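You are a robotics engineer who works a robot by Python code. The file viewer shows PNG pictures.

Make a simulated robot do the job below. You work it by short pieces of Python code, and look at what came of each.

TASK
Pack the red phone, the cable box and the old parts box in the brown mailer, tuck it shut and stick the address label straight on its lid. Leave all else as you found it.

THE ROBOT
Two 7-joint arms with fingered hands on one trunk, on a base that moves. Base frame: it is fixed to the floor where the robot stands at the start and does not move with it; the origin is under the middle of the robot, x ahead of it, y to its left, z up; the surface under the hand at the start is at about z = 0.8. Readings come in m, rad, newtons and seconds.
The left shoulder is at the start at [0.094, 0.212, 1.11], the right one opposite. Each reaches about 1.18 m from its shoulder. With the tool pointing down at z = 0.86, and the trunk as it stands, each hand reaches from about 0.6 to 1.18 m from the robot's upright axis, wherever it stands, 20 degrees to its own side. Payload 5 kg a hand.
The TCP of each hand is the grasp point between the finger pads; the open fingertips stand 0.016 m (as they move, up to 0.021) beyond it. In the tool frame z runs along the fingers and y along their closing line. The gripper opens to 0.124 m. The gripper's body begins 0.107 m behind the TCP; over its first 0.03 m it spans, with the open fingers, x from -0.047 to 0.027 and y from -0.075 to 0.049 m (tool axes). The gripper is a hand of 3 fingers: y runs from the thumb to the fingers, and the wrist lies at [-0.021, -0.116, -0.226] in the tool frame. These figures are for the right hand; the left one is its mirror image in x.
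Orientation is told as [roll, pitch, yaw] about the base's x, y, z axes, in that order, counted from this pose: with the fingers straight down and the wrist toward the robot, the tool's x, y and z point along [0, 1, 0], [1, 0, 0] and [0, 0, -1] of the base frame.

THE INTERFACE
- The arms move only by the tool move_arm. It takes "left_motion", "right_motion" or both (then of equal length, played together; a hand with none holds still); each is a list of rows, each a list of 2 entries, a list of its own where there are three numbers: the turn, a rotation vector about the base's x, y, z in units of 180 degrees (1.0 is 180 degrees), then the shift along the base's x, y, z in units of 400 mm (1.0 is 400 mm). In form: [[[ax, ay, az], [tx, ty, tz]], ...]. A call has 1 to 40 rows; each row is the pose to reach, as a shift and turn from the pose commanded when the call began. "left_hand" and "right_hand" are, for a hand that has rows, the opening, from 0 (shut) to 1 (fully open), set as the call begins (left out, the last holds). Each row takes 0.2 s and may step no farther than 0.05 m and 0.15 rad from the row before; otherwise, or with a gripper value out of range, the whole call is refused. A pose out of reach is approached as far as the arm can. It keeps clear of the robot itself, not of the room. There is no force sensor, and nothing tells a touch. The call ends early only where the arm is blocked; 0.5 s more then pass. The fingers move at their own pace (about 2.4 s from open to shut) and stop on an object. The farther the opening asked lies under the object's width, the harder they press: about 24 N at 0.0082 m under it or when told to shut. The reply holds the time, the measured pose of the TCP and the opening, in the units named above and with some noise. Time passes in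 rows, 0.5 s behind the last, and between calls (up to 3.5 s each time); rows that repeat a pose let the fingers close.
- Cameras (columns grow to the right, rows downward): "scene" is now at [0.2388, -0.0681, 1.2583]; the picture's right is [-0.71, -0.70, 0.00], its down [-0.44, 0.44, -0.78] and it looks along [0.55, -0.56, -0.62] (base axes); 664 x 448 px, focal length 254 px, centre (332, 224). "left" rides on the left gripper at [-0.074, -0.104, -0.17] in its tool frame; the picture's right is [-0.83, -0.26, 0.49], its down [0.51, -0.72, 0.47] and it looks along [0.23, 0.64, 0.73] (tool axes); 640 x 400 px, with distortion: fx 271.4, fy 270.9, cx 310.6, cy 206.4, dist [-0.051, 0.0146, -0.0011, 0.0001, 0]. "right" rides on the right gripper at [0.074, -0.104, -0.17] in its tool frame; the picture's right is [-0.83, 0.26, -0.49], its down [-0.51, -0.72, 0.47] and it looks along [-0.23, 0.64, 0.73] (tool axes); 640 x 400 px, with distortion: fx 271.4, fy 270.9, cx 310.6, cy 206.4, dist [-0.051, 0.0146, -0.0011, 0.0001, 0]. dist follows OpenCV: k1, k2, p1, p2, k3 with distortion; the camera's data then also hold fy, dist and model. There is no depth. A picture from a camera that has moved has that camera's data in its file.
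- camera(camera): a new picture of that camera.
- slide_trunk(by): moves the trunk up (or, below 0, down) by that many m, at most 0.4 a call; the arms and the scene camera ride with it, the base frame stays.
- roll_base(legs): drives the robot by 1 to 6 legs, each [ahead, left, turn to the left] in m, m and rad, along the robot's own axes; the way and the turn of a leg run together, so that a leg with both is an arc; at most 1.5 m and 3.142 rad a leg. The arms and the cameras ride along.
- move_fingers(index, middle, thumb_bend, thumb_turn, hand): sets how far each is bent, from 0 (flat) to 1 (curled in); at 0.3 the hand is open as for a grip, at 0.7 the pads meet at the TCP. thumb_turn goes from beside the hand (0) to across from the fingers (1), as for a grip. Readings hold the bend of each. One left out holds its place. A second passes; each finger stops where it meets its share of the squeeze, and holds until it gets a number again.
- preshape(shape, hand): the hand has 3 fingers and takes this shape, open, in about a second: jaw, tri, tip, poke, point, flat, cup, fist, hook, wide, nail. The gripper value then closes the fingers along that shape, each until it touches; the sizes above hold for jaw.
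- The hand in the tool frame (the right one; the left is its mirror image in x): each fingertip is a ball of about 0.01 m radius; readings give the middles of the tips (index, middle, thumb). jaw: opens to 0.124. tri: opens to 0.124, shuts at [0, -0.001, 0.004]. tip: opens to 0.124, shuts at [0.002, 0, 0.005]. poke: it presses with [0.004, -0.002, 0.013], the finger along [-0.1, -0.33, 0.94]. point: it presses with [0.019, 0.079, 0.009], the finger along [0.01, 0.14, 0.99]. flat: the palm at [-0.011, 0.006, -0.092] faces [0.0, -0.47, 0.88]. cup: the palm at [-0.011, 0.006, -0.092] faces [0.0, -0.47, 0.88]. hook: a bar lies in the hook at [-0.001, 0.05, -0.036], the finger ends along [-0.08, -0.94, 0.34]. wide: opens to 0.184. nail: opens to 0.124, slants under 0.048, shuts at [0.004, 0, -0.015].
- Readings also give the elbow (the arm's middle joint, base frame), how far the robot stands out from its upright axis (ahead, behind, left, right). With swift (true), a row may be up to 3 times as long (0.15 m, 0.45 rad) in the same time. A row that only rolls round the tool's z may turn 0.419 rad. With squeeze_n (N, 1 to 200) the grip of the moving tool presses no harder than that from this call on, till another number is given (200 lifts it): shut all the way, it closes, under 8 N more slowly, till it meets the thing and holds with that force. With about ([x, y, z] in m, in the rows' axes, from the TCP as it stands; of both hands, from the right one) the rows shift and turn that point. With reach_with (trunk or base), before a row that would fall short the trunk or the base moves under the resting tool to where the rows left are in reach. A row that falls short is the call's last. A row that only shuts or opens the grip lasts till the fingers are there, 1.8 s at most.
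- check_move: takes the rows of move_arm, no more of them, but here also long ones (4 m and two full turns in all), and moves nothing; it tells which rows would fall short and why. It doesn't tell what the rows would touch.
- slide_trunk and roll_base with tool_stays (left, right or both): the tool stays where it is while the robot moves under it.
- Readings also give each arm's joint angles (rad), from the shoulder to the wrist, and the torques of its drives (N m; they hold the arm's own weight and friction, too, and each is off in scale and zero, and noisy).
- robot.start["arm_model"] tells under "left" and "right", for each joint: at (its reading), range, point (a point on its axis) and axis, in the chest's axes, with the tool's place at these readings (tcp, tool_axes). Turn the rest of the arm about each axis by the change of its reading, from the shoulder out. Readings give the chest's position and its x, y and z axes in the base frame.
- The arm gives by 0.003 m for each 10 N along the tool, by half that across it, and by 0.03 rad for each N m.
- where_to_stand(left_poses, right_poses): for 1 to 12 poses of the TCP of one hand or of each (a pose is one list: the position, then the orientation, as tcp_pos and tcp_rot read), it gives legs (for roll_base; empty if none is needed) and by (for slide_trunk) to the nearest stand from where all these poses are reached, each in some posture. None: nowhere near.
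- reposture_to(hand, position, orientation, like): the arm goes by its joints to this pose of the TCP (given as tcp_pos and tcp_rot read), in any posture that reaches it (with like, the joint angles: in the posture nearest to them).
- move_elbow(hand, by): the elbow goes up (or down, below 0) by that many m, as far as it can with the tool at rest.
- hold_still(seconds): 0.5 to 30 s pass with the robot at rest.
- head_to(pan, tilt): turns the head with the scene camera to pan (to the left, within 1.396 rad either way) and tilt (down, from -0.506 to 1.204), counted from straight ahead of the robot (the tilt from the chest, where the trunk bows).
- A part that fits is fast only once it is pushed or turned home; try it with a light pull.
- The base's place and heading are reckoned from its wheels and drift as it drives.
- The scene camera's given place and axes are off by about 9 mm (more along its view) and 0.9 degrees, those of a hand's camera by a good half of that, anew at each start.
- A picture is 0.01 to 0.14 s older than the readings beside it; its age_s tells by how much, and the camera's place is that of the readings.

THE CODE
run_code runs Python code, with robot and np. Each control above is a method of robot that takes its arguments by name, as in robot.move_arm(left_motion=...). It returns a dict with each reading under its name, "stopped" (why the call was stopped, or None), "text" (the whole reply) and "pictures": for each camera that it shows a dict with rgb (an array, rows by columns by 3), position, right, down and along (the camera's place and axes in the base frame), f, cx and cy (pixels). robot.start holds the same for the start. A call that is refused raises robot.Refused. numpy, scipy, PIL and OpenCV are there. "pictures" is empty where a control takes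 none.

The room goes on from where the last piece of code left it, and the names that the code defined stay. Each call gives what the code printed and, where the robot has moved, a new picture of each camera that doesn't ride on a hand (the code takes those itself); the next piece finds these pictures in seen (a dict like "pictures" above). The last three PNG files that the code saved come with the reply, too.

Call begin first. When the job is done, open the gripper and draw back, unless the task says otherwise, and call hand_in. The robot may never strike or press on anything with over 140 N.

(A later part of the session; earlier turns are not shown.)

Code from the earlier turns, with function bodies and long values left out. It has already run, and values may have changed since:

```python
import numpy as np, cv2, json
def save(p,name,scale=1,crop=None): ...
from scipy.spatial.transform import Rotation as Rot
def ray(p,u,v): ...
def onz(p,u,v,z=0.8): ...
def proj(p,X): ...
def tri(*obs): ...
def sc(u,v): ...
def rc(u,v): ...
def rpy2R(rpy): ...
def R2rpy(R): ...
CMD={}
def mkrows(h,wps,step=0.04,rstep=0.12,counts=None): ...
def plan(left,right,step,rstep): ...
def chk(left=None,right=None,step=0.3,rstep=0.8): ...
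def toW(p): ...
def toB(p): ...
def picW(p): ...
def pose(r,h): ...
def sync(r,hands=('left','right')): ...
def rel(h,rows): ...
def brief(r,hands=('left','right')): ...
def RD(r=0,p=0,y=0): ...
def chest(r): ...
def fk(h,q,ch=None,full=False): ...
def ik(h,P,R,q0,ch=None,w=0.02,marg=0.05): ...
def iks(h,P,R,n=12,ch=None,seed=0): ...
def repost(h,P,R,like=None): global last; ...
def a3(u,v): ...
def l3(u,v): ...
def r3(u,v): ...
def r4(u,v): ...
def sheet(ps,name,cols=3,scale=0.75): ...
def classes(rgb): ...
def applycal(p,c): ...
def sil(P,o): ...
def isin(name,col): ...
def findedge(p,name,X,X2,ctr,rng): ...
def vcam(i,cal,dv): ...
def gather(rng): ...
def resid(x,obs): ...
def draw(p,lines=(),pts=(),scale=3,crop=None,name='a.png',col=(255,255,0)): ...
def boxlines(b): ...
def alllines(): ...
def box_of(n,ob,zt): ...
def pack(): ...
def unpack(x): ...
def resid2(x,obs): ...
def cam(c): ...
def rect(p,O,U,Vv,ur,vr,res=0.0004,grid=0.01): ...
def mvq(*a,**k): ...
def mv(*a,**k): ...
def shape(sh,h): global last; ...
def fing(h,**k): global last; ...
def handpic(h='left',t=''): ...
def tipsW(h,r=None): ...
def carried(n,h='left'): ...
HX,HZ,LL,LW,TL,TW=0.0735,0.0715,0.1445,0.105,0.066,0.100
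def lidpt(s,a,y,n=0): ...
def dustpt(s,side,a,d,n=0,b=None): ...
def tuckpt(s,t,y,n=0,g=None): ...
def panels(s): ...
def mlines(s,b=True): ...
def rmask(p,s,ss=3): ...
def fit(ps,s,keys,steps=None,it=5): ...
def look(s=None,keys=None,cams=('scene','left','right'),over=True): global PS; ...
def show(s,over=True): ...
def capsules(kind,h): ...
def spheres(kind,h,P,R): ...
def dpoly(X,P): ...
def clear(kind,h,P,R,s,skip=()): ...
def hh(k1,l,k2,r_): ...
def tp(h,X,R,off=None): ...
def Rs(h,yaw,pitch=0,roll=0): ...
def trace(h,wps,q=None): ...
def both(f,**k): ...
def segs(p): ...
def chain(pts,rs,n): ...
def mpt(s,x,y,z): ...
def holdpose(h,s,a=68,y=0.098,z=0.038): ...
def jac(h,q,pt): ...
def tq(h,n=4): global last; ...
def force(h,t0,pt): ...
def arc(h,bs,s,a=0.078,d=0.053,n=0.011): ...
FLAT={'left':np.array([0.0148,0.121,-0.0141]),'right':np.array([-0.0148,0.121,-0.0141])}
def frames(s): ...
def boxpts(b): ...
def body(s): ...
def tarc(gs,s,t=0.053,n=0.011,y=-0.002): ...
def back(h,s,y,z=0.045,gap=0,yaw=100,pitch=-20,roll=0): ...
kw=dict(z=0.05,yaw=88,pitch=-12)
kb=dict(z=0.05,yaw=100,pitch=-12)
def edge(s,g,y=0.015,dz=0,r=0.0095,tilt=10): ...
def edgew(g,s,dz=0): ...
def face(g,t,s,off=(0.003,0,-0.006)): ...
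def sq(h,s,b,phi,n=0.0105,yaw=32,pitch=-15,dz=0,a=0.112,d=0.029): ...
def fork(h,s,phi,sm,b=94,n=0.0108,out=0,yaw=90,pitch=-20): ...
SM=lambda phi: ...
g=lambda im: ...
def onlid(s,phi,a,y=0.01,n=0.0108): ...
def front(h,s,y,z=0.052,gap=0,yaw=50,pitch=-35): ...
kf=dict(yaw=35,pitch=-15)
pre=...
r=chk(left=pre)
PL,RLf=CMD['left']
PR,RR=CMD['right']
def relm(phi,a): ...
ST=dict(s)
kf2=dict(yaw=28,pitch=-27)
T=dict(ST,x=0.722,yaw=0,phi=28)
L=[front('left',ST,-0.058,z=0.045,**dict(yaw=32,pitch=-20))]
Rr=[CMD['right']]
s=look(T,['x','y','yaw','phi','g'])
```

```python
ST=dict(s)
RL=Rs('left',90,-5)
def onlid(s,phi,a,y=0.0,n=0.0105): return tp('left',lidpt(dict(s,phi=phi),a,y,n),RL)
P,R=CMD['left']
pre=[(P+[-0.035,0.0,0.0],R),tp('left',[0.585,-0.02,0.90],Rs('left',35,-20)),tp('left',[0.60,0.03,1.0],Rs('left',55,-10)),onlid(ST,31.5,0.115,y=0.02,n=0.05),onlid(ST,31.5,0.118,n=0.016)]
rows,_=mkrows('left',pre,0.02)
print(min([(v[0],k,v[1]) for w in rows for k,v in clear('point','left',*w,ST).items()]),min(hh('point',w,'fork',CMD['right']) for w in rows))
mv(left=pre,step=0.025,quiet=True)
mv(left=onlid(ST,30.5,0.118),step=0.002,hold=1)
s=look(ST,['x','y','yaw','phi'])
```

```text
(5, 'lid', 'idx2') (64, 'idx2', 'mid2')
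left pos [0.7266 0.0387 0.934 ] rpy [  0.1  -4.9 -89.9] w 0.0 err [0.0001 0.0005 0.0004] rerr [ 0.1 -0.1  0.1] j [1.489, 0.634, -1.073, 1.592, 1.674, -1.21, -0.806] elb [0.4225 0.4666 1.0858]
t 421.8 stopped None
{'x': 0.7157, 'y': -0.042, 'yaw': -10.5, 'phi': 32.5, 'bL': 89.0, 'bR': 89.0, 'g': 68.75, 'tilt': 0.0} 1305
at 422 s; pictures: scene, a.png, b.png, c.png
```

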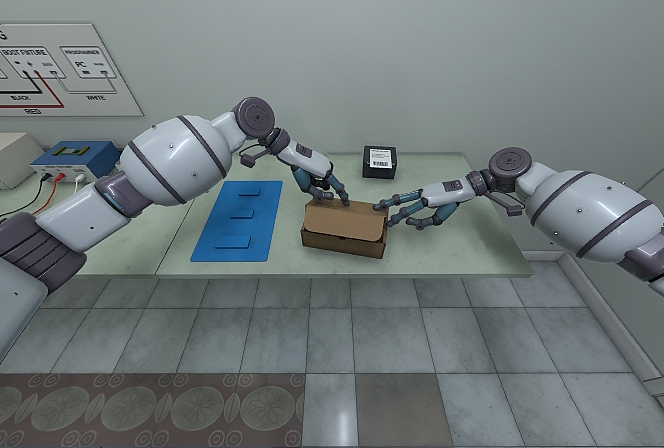

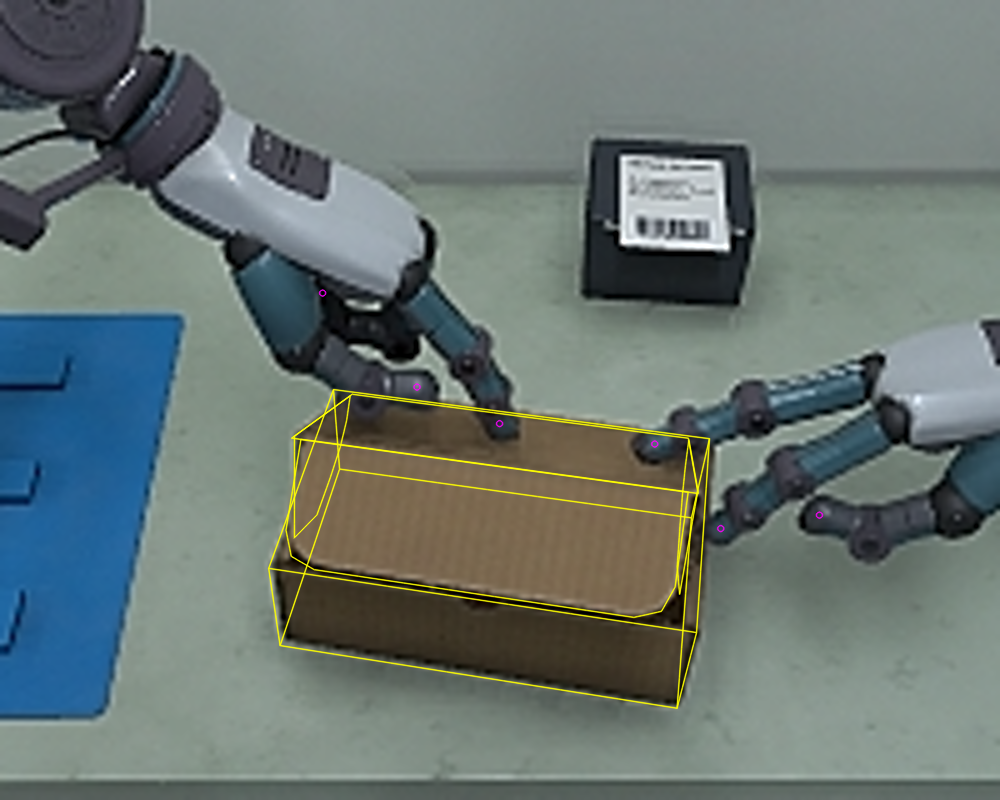

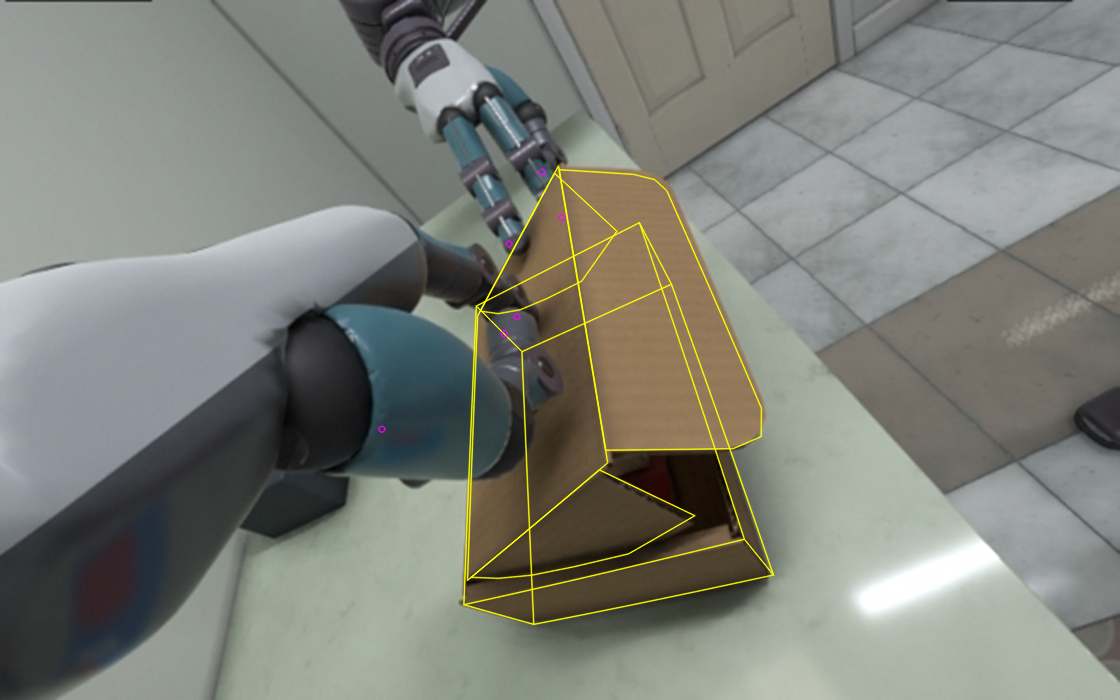

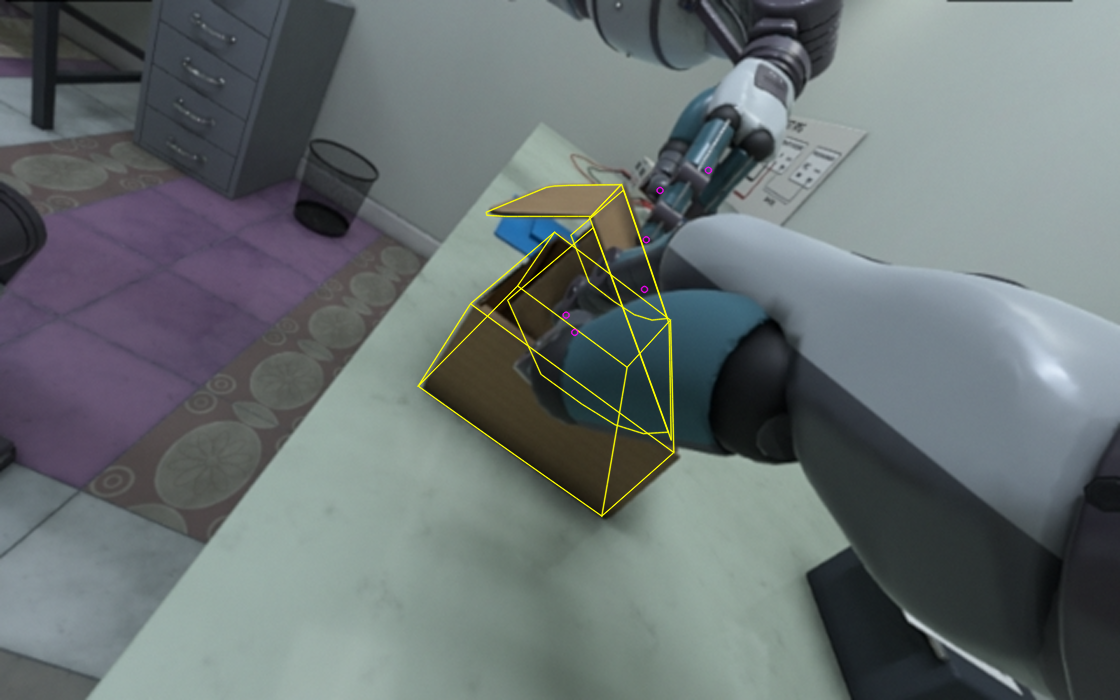

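```python
ST=dict(s)
def rel_on(h,i,s):
    M=tipsW(h)[i]; C,ex,ey,ez,H,es,en=frames(s); return np.array([(M-H)@es,(M-H)@ey,(M-H)@en])
print(rel_on('left',0,ST),rel_on('right',1,ST))
mv(left=[onlid(ST,32.5,0.105,n=0.015),onlid(ST,32.5,0.133,n=0.014)],step=0.008,quiet=True)
mv(left=[onlid(ST,phi,a) for phi,a in((32,0.134),(28,0.130),(24,0.127),(20,0.124))],step=0.003,hold=1)
s=look(dict(ST,phi=22),['x','y','yaw','phi']); print(rel_on('left',0,s),rel_on('right',1,s))
```

```text
[0.1055 0.0014 0.0143] [ 0.0918 -0.082   0.0117]
left pos [0.6961 0.0433 0.9167] rpy [ -0.1  -5.1 -89.9] w 0.0 err [ 0.0001  0.0003 -0.0003] rerr [-0.1  0.1  0.1] j [1.45, 0.684, -1.082, 1.679, 1.663, -1.171, -0.78] elb [0.4043 0.4872 1.0768]
t 426.8 stopped None
{'x': 0.7157, 'y': -0.044, 'yaw': -10.3125, 'phi': 20.25, 'bL': 89.0, 'bR': 89.0, 'g': 68.75, 'tilt': 0.0} 561
[0.1247 0.0037 0.0093] [ 0.0901 -0.0791  0.0303]
at 427 s; pictures: scene, a.png, b.png, c.png
```

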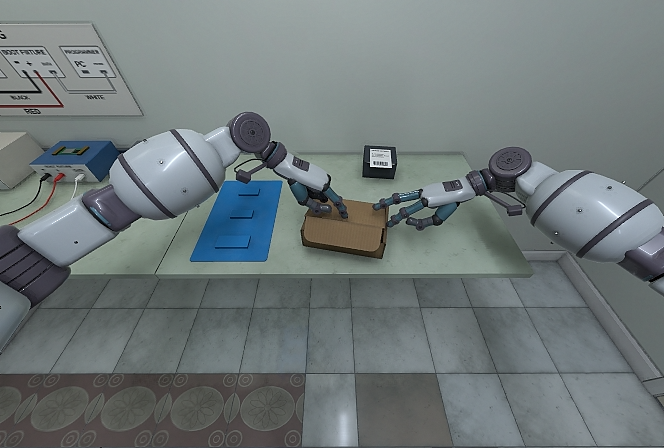

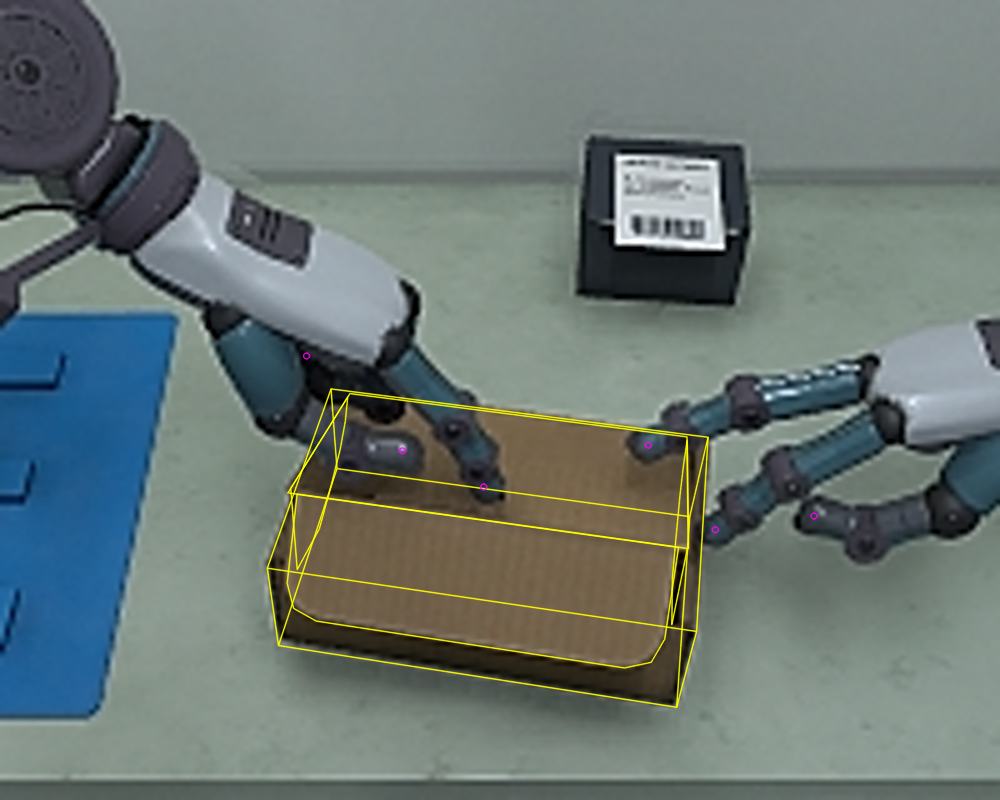

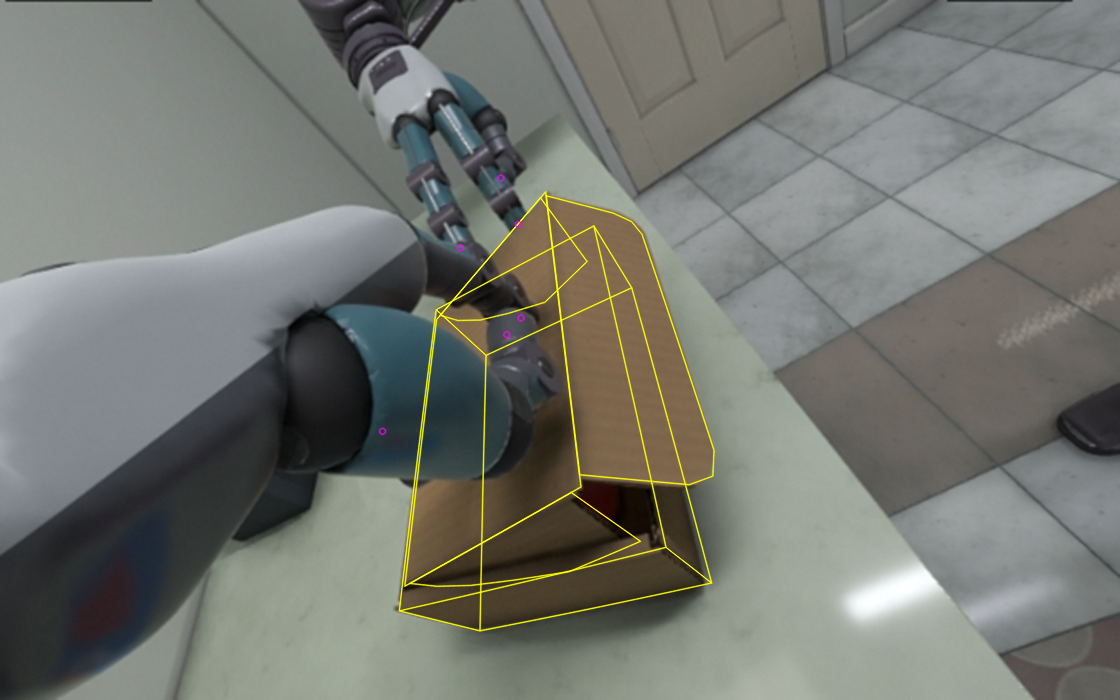

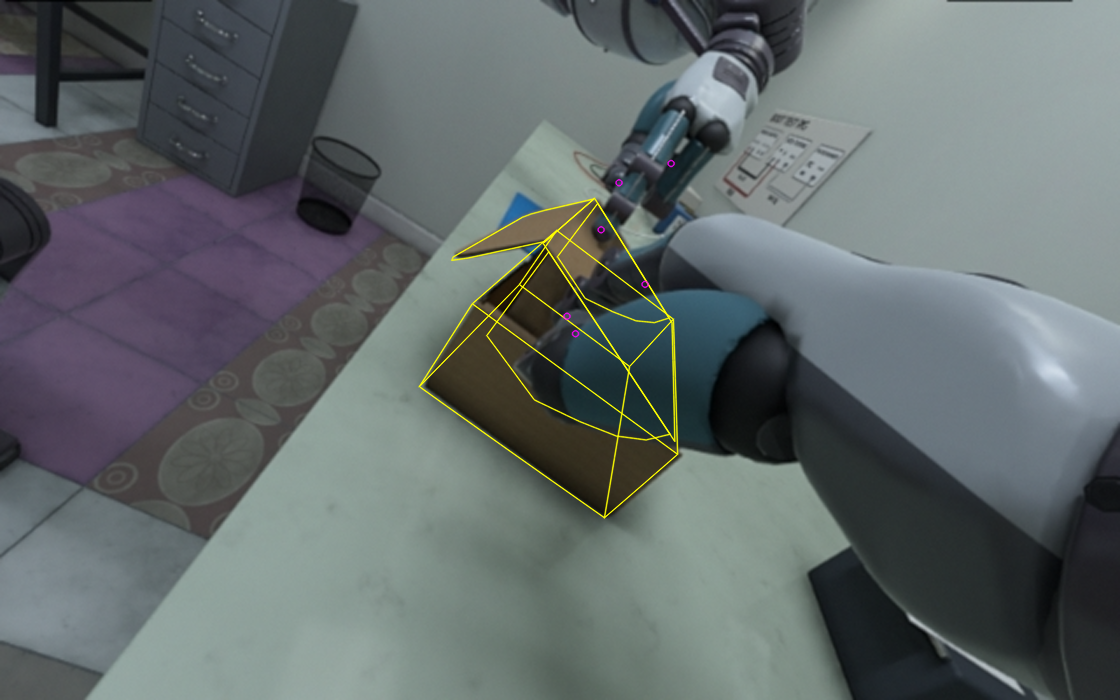

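```python
ST=dict(s)
mv(left=[onlid(ST,phi,0.124,y=0.003) for phi in(16,12,8.5)],step=0.003,quiet=True)
P,R=CMD['right']; mv(right=[(P+[0,-0.02,0.02],R),(P+[-0.02,-0.07,0.07],Rs('right',80,-12))],step=0.015,quiet=True)
shape('point','right'); last=robot.hold_still(seconds=8); print(last['right_fingertips'])
s=look(dict(ST,phi=9),['x','y','yaw','phi','g']); print(rel_on('left',0,s))
```

```text
[[0.019, 0.0772, -0.0008], [-0.0139, -0.0089, -0.0681], [0.0228, 0.0376, -0.0335]]
{'x': 0.7153, 'y': -0.043, 'yaw': -11.0625, 'phi': 9.0, 'bL': 89.0, 'bR': 89.0, 'g': 68.75, 'tilt': 0.0} 656
[0.1229 0.0023 0.0099]
at 440 s; pictures: scene, a.png, b.png, c.png
```

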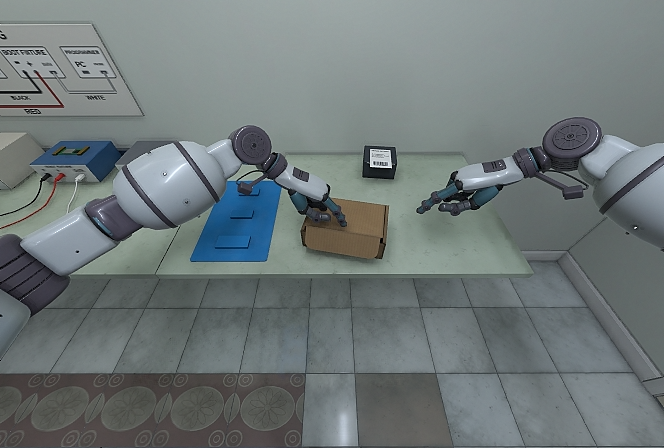

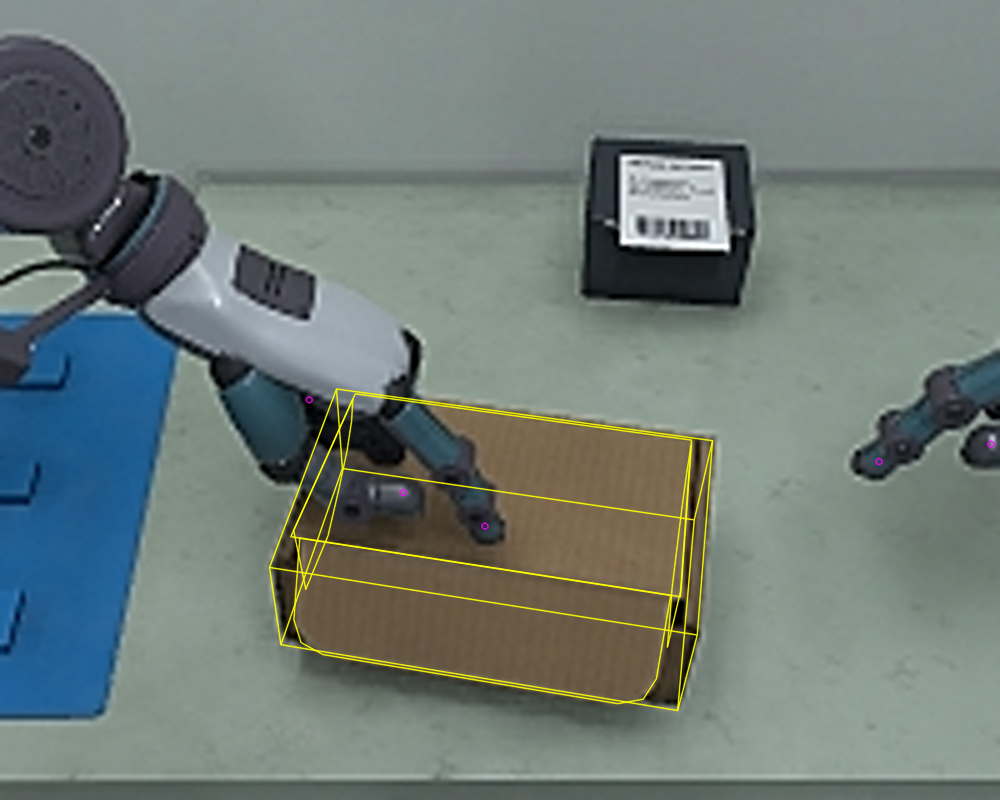

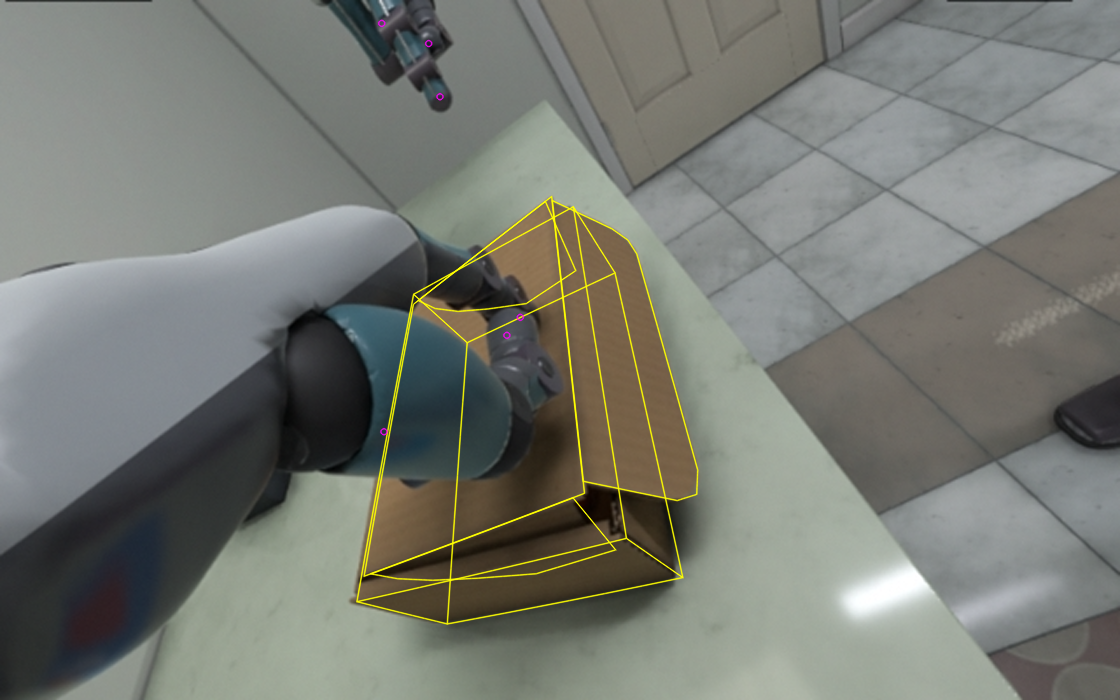

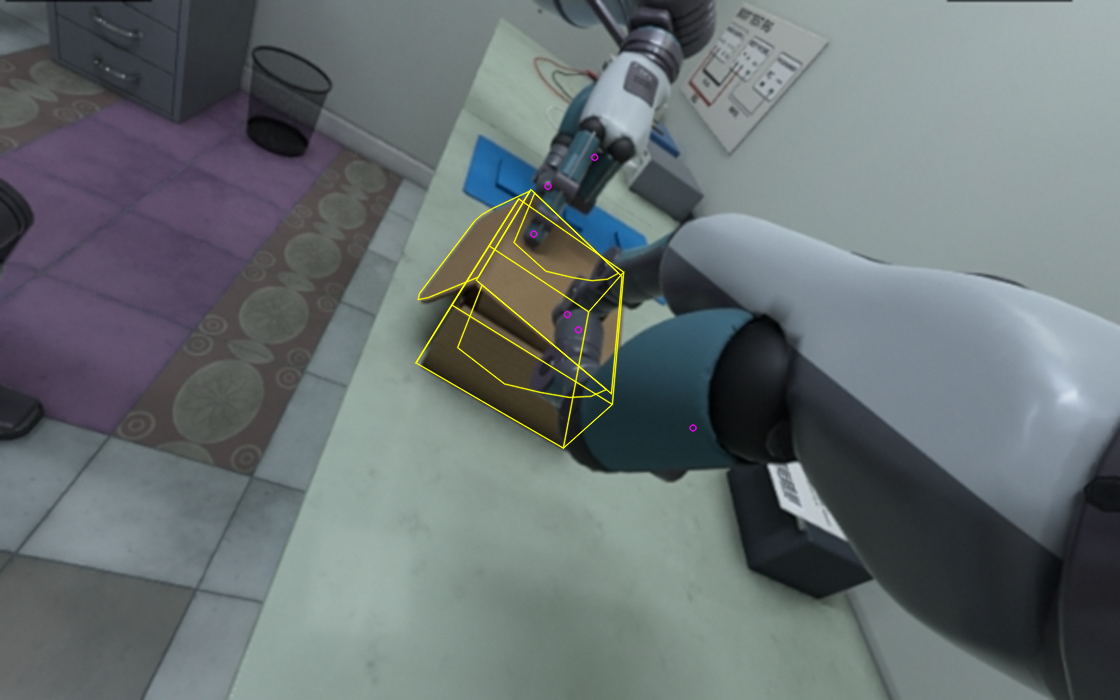

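```python
ST=dict(s)
mv(left=[onlid(ST,phi,0.124,y=0.003) for phi in(14,20,26,32,38,43)],step=0.004,hold=5,quiet=True)
s=look(dict(ST,phi=28),['x','y','yaw','phi','g']); print(rel_on('left',0,s))
```

```text
{'x': 0.7158, 'y': -0.0435, 'yaw': -10.9688, 'phi': 10.0, 'bL': 89.0, 'bR': 89.0, 'g': 66.25, 'tilt': 0.0} 471
[0.0984 0.0043 0.0746]
at 445 s; pictures: scene, a.png, b.png, c.png
```

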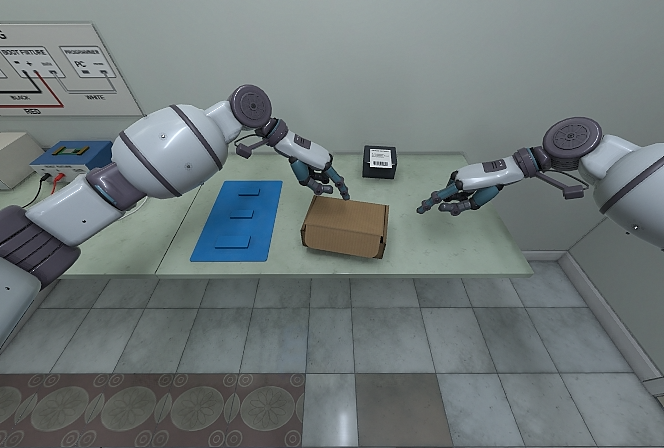

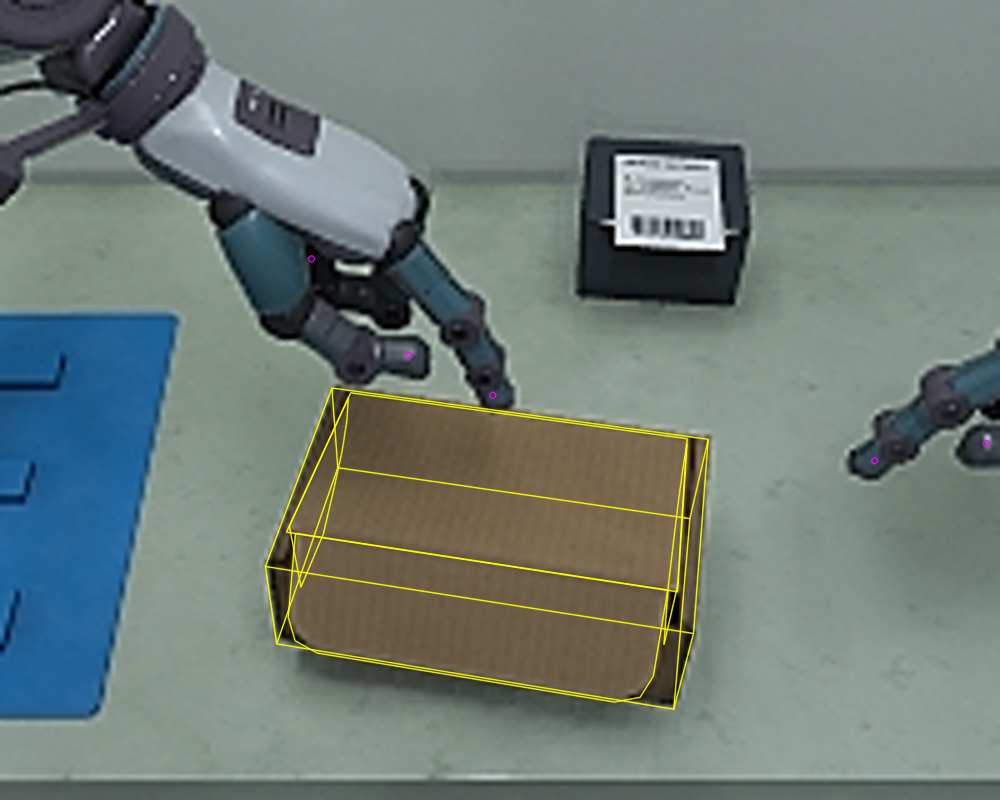

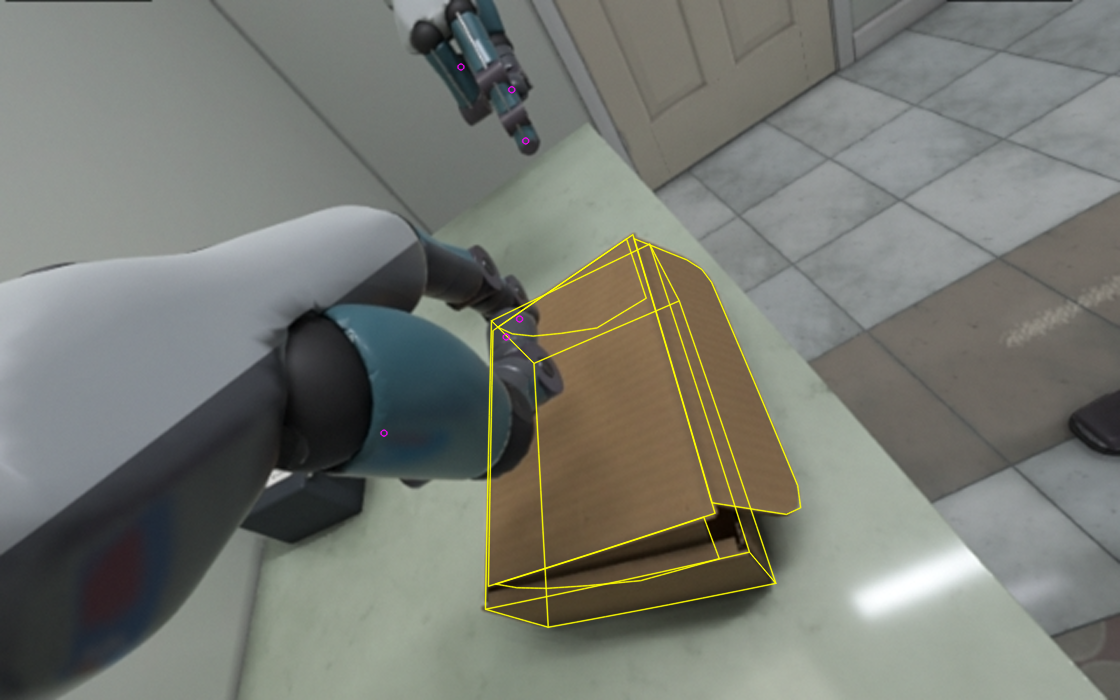

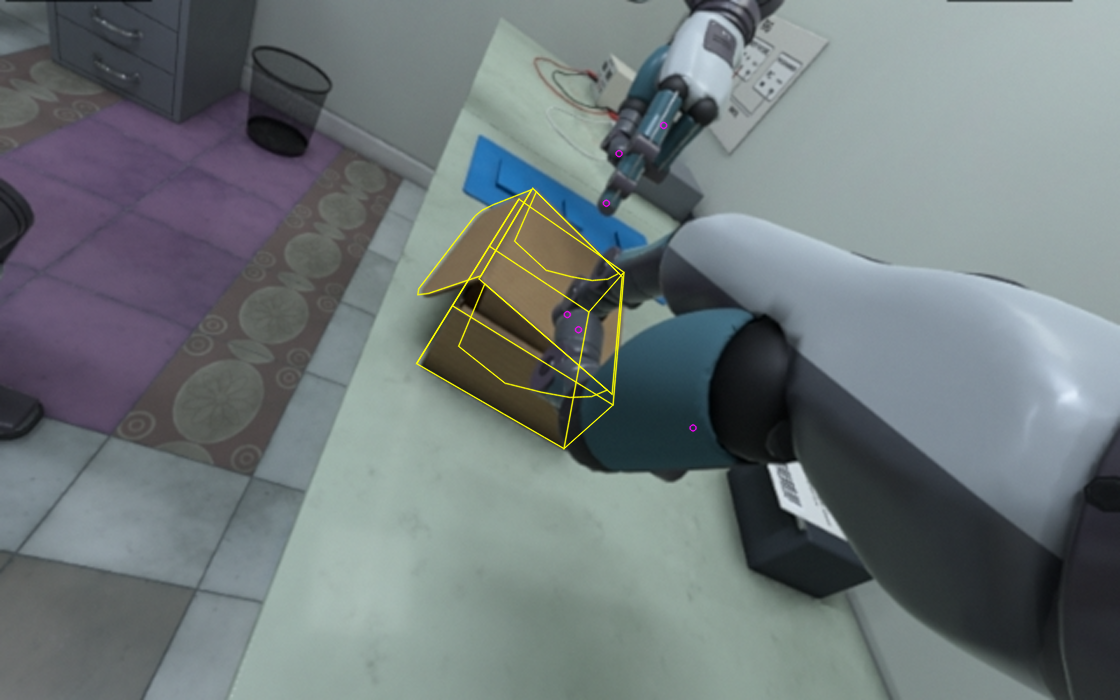

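```python
ST=dict(s)
FLAT['left']=np.array([0.015,0.125,-0.018])
def RM(s,h,yaw,pitch,roll=0): return Rot.from_euler('z',s['yaw'],degrees=True).as_matrix()@Rs(h,yaw,pitch,roll)
E=tuckpt(ST,TL,0); C,ex,ey,ez,H,es,en=frames(ST); print(E,(E-C)@ex)
def under(s,x,z,y=0.016,pitch=-33): return tp('left',mpt(s,x,y,z),RM(s,'left',20,pitch),FLAT['left'])
pre=[under(ST,-0.15,0.15,y=0.10),under(ST,-0.145,0.026),under(ST,-0.098,0.026),under(ST,-0.098,0.105)]
for w in pre[:3]: print(clear('flat','left',*w,ST))
trace('left',pre,q=np.array([0.63,0.48,-0.7,2.03,-0.3,-0.54,0.8]))
S_,N_=spheres('flat','left',*pre[2]); k=S_[:,0]+S_[:,3]>0.565; print('lowest over table',(S_[k,2]-S_[k,3]).min())
```

```text
[ 0.6122 -0.0234  0.8417] -0.10547235568955775
{}
{'table': (-1, 'th0')}
{'T': (6, 'mid1'), 'wF': (13, 'mid2'), 'table': (-1, 'th0')}
left [ 0.32  1.04 -0.58  2.46 -0.14 -0.59  0.93] marg 0.06 0.0 0.0
left [ 0.27  0.73 -0.72  2.23 -0.37 -0.52  0.84] marg 0.28 0.0 0.0
left [ 0.39  0.71 -0.76  2.17 -0.29 -0.53  0.82] marg 0.35 0.0 0.0
left [ 0.48  0.77 -0.77  2.32 -0.17 -0.69  0.79] marg 0.19 0.0 0.0
lowest over table 0.8109667615881583
at 445 s; pictures: none, as the robot has not moved
```

```python
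import inspect
ST=look(ST,['x','y','yaw','phi','g'])
print(ST)
for h in ('left','right'): print(h,pose(last,h)[0].round(3),np.round(last[h+'_joint angles'],2))
```

```text
{'x': 0.7158, 'y': -0.0435, 'yaw': -11.1562, 'phi': 10.0, 'bL': 89.0, 'bR': 89.0, 'g': 66.25, 'tilt': 0.0} 474
{'x': 0.7157500000000001, 'y': -0.04345, 'yaw': -11.15625, 'phi': 10.0, 'bL': 89, 'bR': 89, 'g': 66.25, 'tilt': 0}
left [0.725 0.04  0.956] [ 1.52  0.64 -1.07  1.61  1.69 -1.23 -0.78]
right [ 0.664 -0.303  0.946] [ 1.29  1.15 -0.92  1.73  2.03 -1.11 -1.08]
at 445 s; pictures: a.png, b.png, c.png
```

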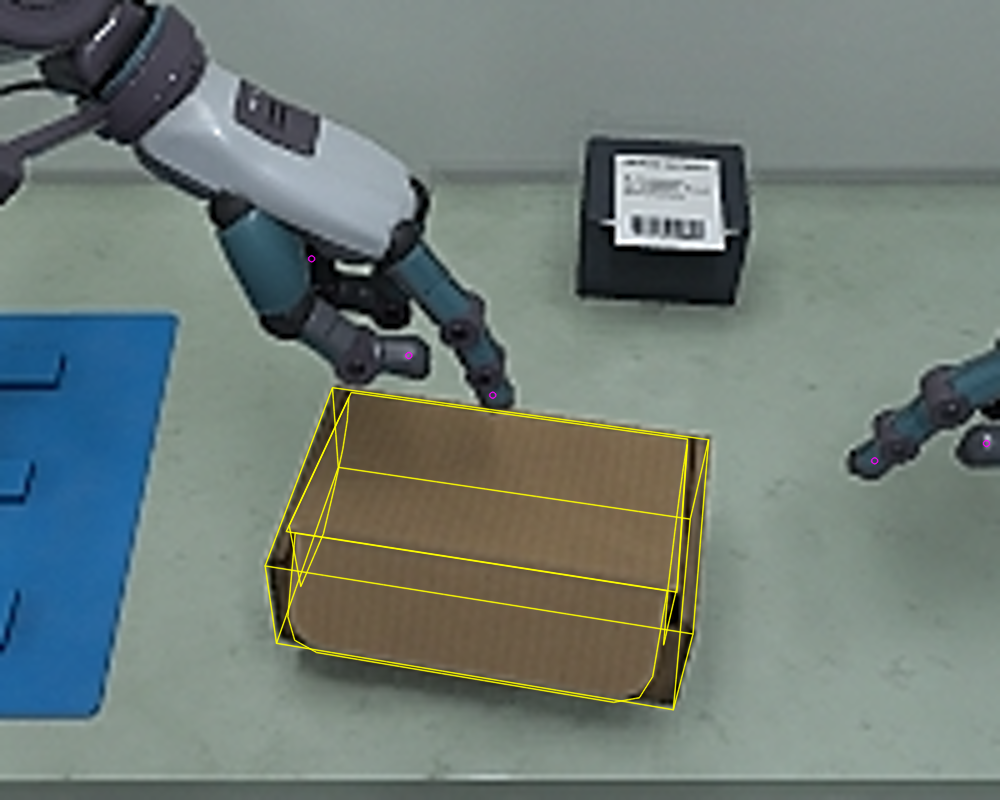

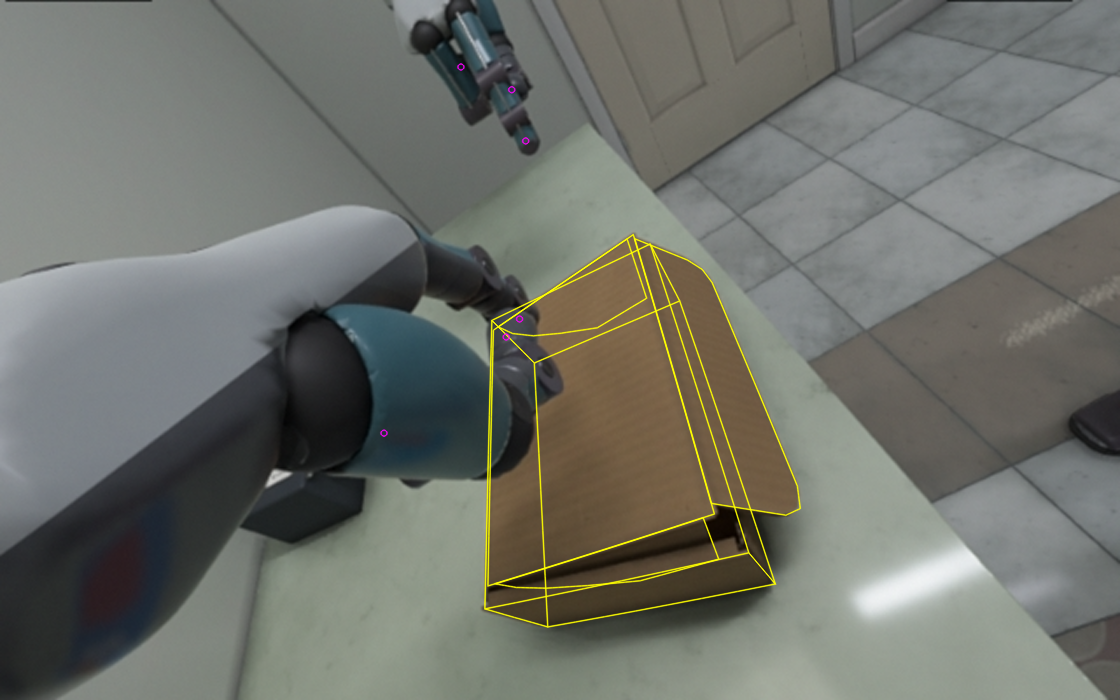

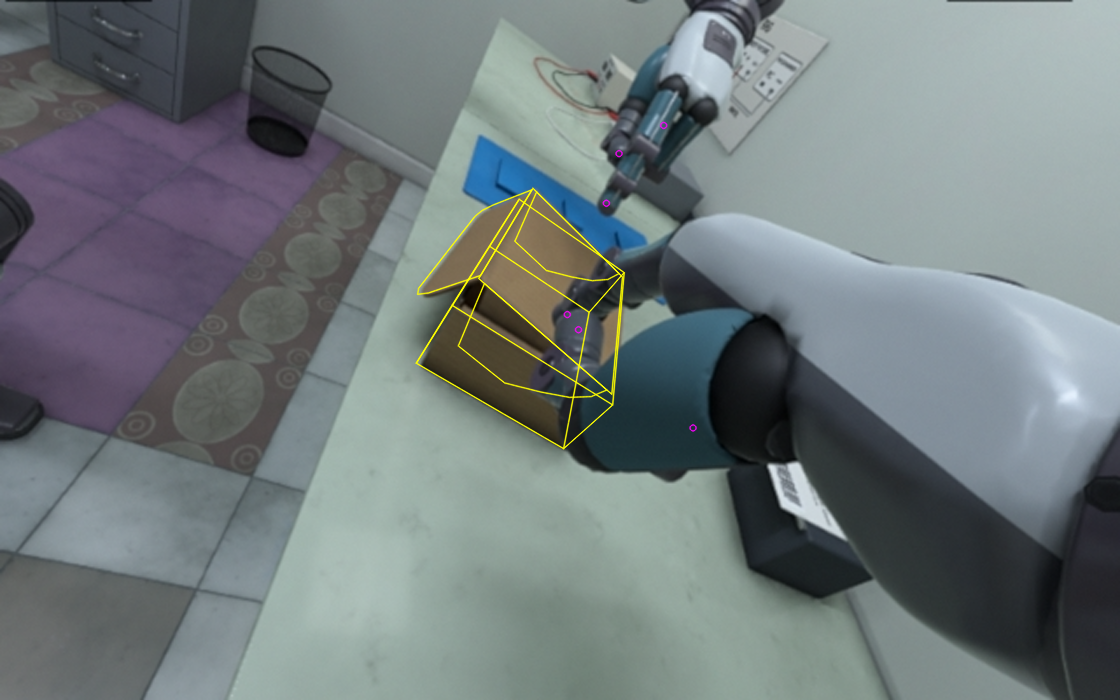

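```python
print(kb,kw)
def backM(h,s,y,z=0.055,gap=0,yaw=100,pitch=-20): return tp(h,mpt(s,0.0848+gap,y,z),RM(s,h,yaw,pitch))
for yaw,pitch in [(100,-20),(100,-12),(95,-15),(105,-15)]:
    w=backM('right',ST,0.0,0.055,0.001,yaw,pitch)
    print(yaw,pitch,clear('point','right',*w,dict(ST,phi=35)))
    trace('right',[w])
pre=[under(ST,-0.15,0.15,y=0.10),under(ST,-0.145,0.026),under(ST,-0.098,0.026),under(ST,-0.098,0.105)]
trace('left',pre)
for w,ph in zip(pre,[10,10,10,33]): print(w[0].round(3),clear('flat','left',*w,dict(ST,phi=ph)))
print(FLAT)
```

```text
{'z': 0.05, 'yaw': 100, 'pitch': -12} {'z': 0.05, 'yaw': 88, 'pitch': -12}
100 -20 {'lid': (2, 'idx1'), 'R': (19, 'th0'), 'wR': (15, 'th0'), 'wB': (0, 'idx2')}
right [ 1.38  0.6  -1.    1.11  2.01 -1.2  -1.39] marg 0.81 0.0 0.0
100 -12 {'lid': (2, 'idx1'), 'R': (21, 'th0'), 'wR': (20, 'th0'), 'wB': (0, 'idx2')}
right [ 1.45  0.61 -1.07  1.17  1.91 -1.19 -1.27] marg 0.81 0.0 0.0
95 -15 {'lid': (0, 'th2'), 'R': (11, 'th0'), 'wR': (10, 'th0'), 'wB': (-2, 'th1')}
right [ 1.4   0.65 -1.04  1.24  1.92 -1.1  -1.22] marg 0.91 0.0 0.0
105 -15 {'lid': (2, 'idx1'), 'wB': (0, 'idx2')}
right [ 1.45  0.56 -1.04  1.06  1.96 -1.28 -1.41] marg 0.72 0.0 0.0
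left [ 0.04  0.2   0.04  2.46  0.7  -0.92 -0.45] marg 0.06 0.0 0.0
left [-0.05  0.1  -0.16  2.23  0.61 -0.63 -0.63] marg 0.28 0.0 0.0
left [ 0.06  0.07 -0.16  2.17  0.59 -0.68 -0.61] marg 0.35 0.0 0.0
left [ 0.1   0.02 -0.14  2.32  0.5  -0.87 -0.51] marg 0.19 0.0 0.0
[0.499 0.12  0.867] {}
[0.488 0.037 0.743] {'table': (-1, 'th0')}
[0.534 0.028 0.743] {'T': (6, 'mid1'), 'wF': (13, 'mid2'), 'table': (-1, 'th0')}
[0.534 0.028 0.822] {'T': (3, 'mid1')}
{'left': array([ 0.015,  0.125, -0.018]), 'right': array([-0.0148,  0.121 , -0.0141])}
at 445 s; pictures: none, as the robot has not moved
```

```python
wl=[(np.array([0.68,0.10,0.99]),Rs('left',70,-10)),(np.array([0.60,0.16,0.97]),Rs('left',45,-20))]
wr=[backM('right',ST,-0.08,0.16,0.03,98,-15),backM('right',ST,0.0,0.15,0.02,103,-15)]
trace('left',wl); trace('right',wr)
for a,b in zip(wl,wr): print(hh('point',a,'point',b),clear('point','left',*a,ST),clear('point','right',*b,ST))
mv(left=wl,right=wr)
shape('flat','left')
w=backM('right',ST,0.0,0.052,0.012,103,-15); print(clear('point','right',*w,ST))
mv(left=pre[0],right=w)
ST=look(ST,['x','y','yaw','phi','g'])
```

```text
left [ 1.42  0.89 -0.99  1.91  1.57 -1.02 -0.4 ] marg 0.6 0.0 0.0
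left [ 1.02  1.19 -0.78  2.29  1.03 -0.69  0.24] marg 0.23 0.0 0.0
right [ 1.52  0.72 -0.99  1.18  2.   -1.31 -1.26] marg 0.69 0.0 0.0
right [ 1.55  0.59 -1.03  1.11  1.97 -1.32 -1.27] marg 0.69 0.0 0.0
(191, 'idx2', 'idx2') {} {}
(224, 'idx2', 'idx2') {} {}
left pos [0.5993 0.1618 0.9687] rpy [ -0.2 -20.  -44.8] w 0.0001 err [-0.0007  0.0018 -0.0013] rerr [-0.1  0.1  0.1] j [1.124, 1.223, -0.906, 2.285, 1.014, -0.634, 0.29] elb [0.2005 0.6507 1.1368]
right pos [ 0.8396 -0.137   0.9295] rpy [  0.2 -15.   91.9] w 0.0 err [-0.0004  0.0014 -0.0003] rerr [0.  0.2 0.1] j [1.545, 0.586, -1.016, 1.112, 1.963, -1.328, -1.274] elb [ 0.4465 -0.4542  1.1011]
t 448.4 stopped None
{'lid': (14, 'idx1'), 'wB': (11, 'idx2')}
left pos [0.4986 0.1202 0.8678] rpy [ -0.2 -32.9 -31.1] w 0.1187 err [-0.0002  0.0001  0.001 ] rerr [-0.1  0.2 -0. ] j [0.543, 1.161, -0.857, 2.456, -0.323, -0.623, 1.21] elb [0.1113 0.6338 1.0569]
right pos [ 0.8323 -0.1359  0.8324] rpy [  0.2 -15.   91.9] w 0.0 err [0.0001 0.001  0.0006] rerr [0.  0.2 0.1] j [1.445, 0.548, -1.021, 1.03, 1.946, -1.278, -1.4] elb [ 0.4373 -0.4353  1.0622]
t 451.4 stopped None
{'x': 0.7173, 'y': -0.045, 'yaw': -10.7812, 'phi': 11.25, 'bL': 89.0, 'bR': 89.0, 'g': 60.625, 'tilt': 0.0} 288
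at 451 s; pictures: scene, a.png, b.png, c.png
```

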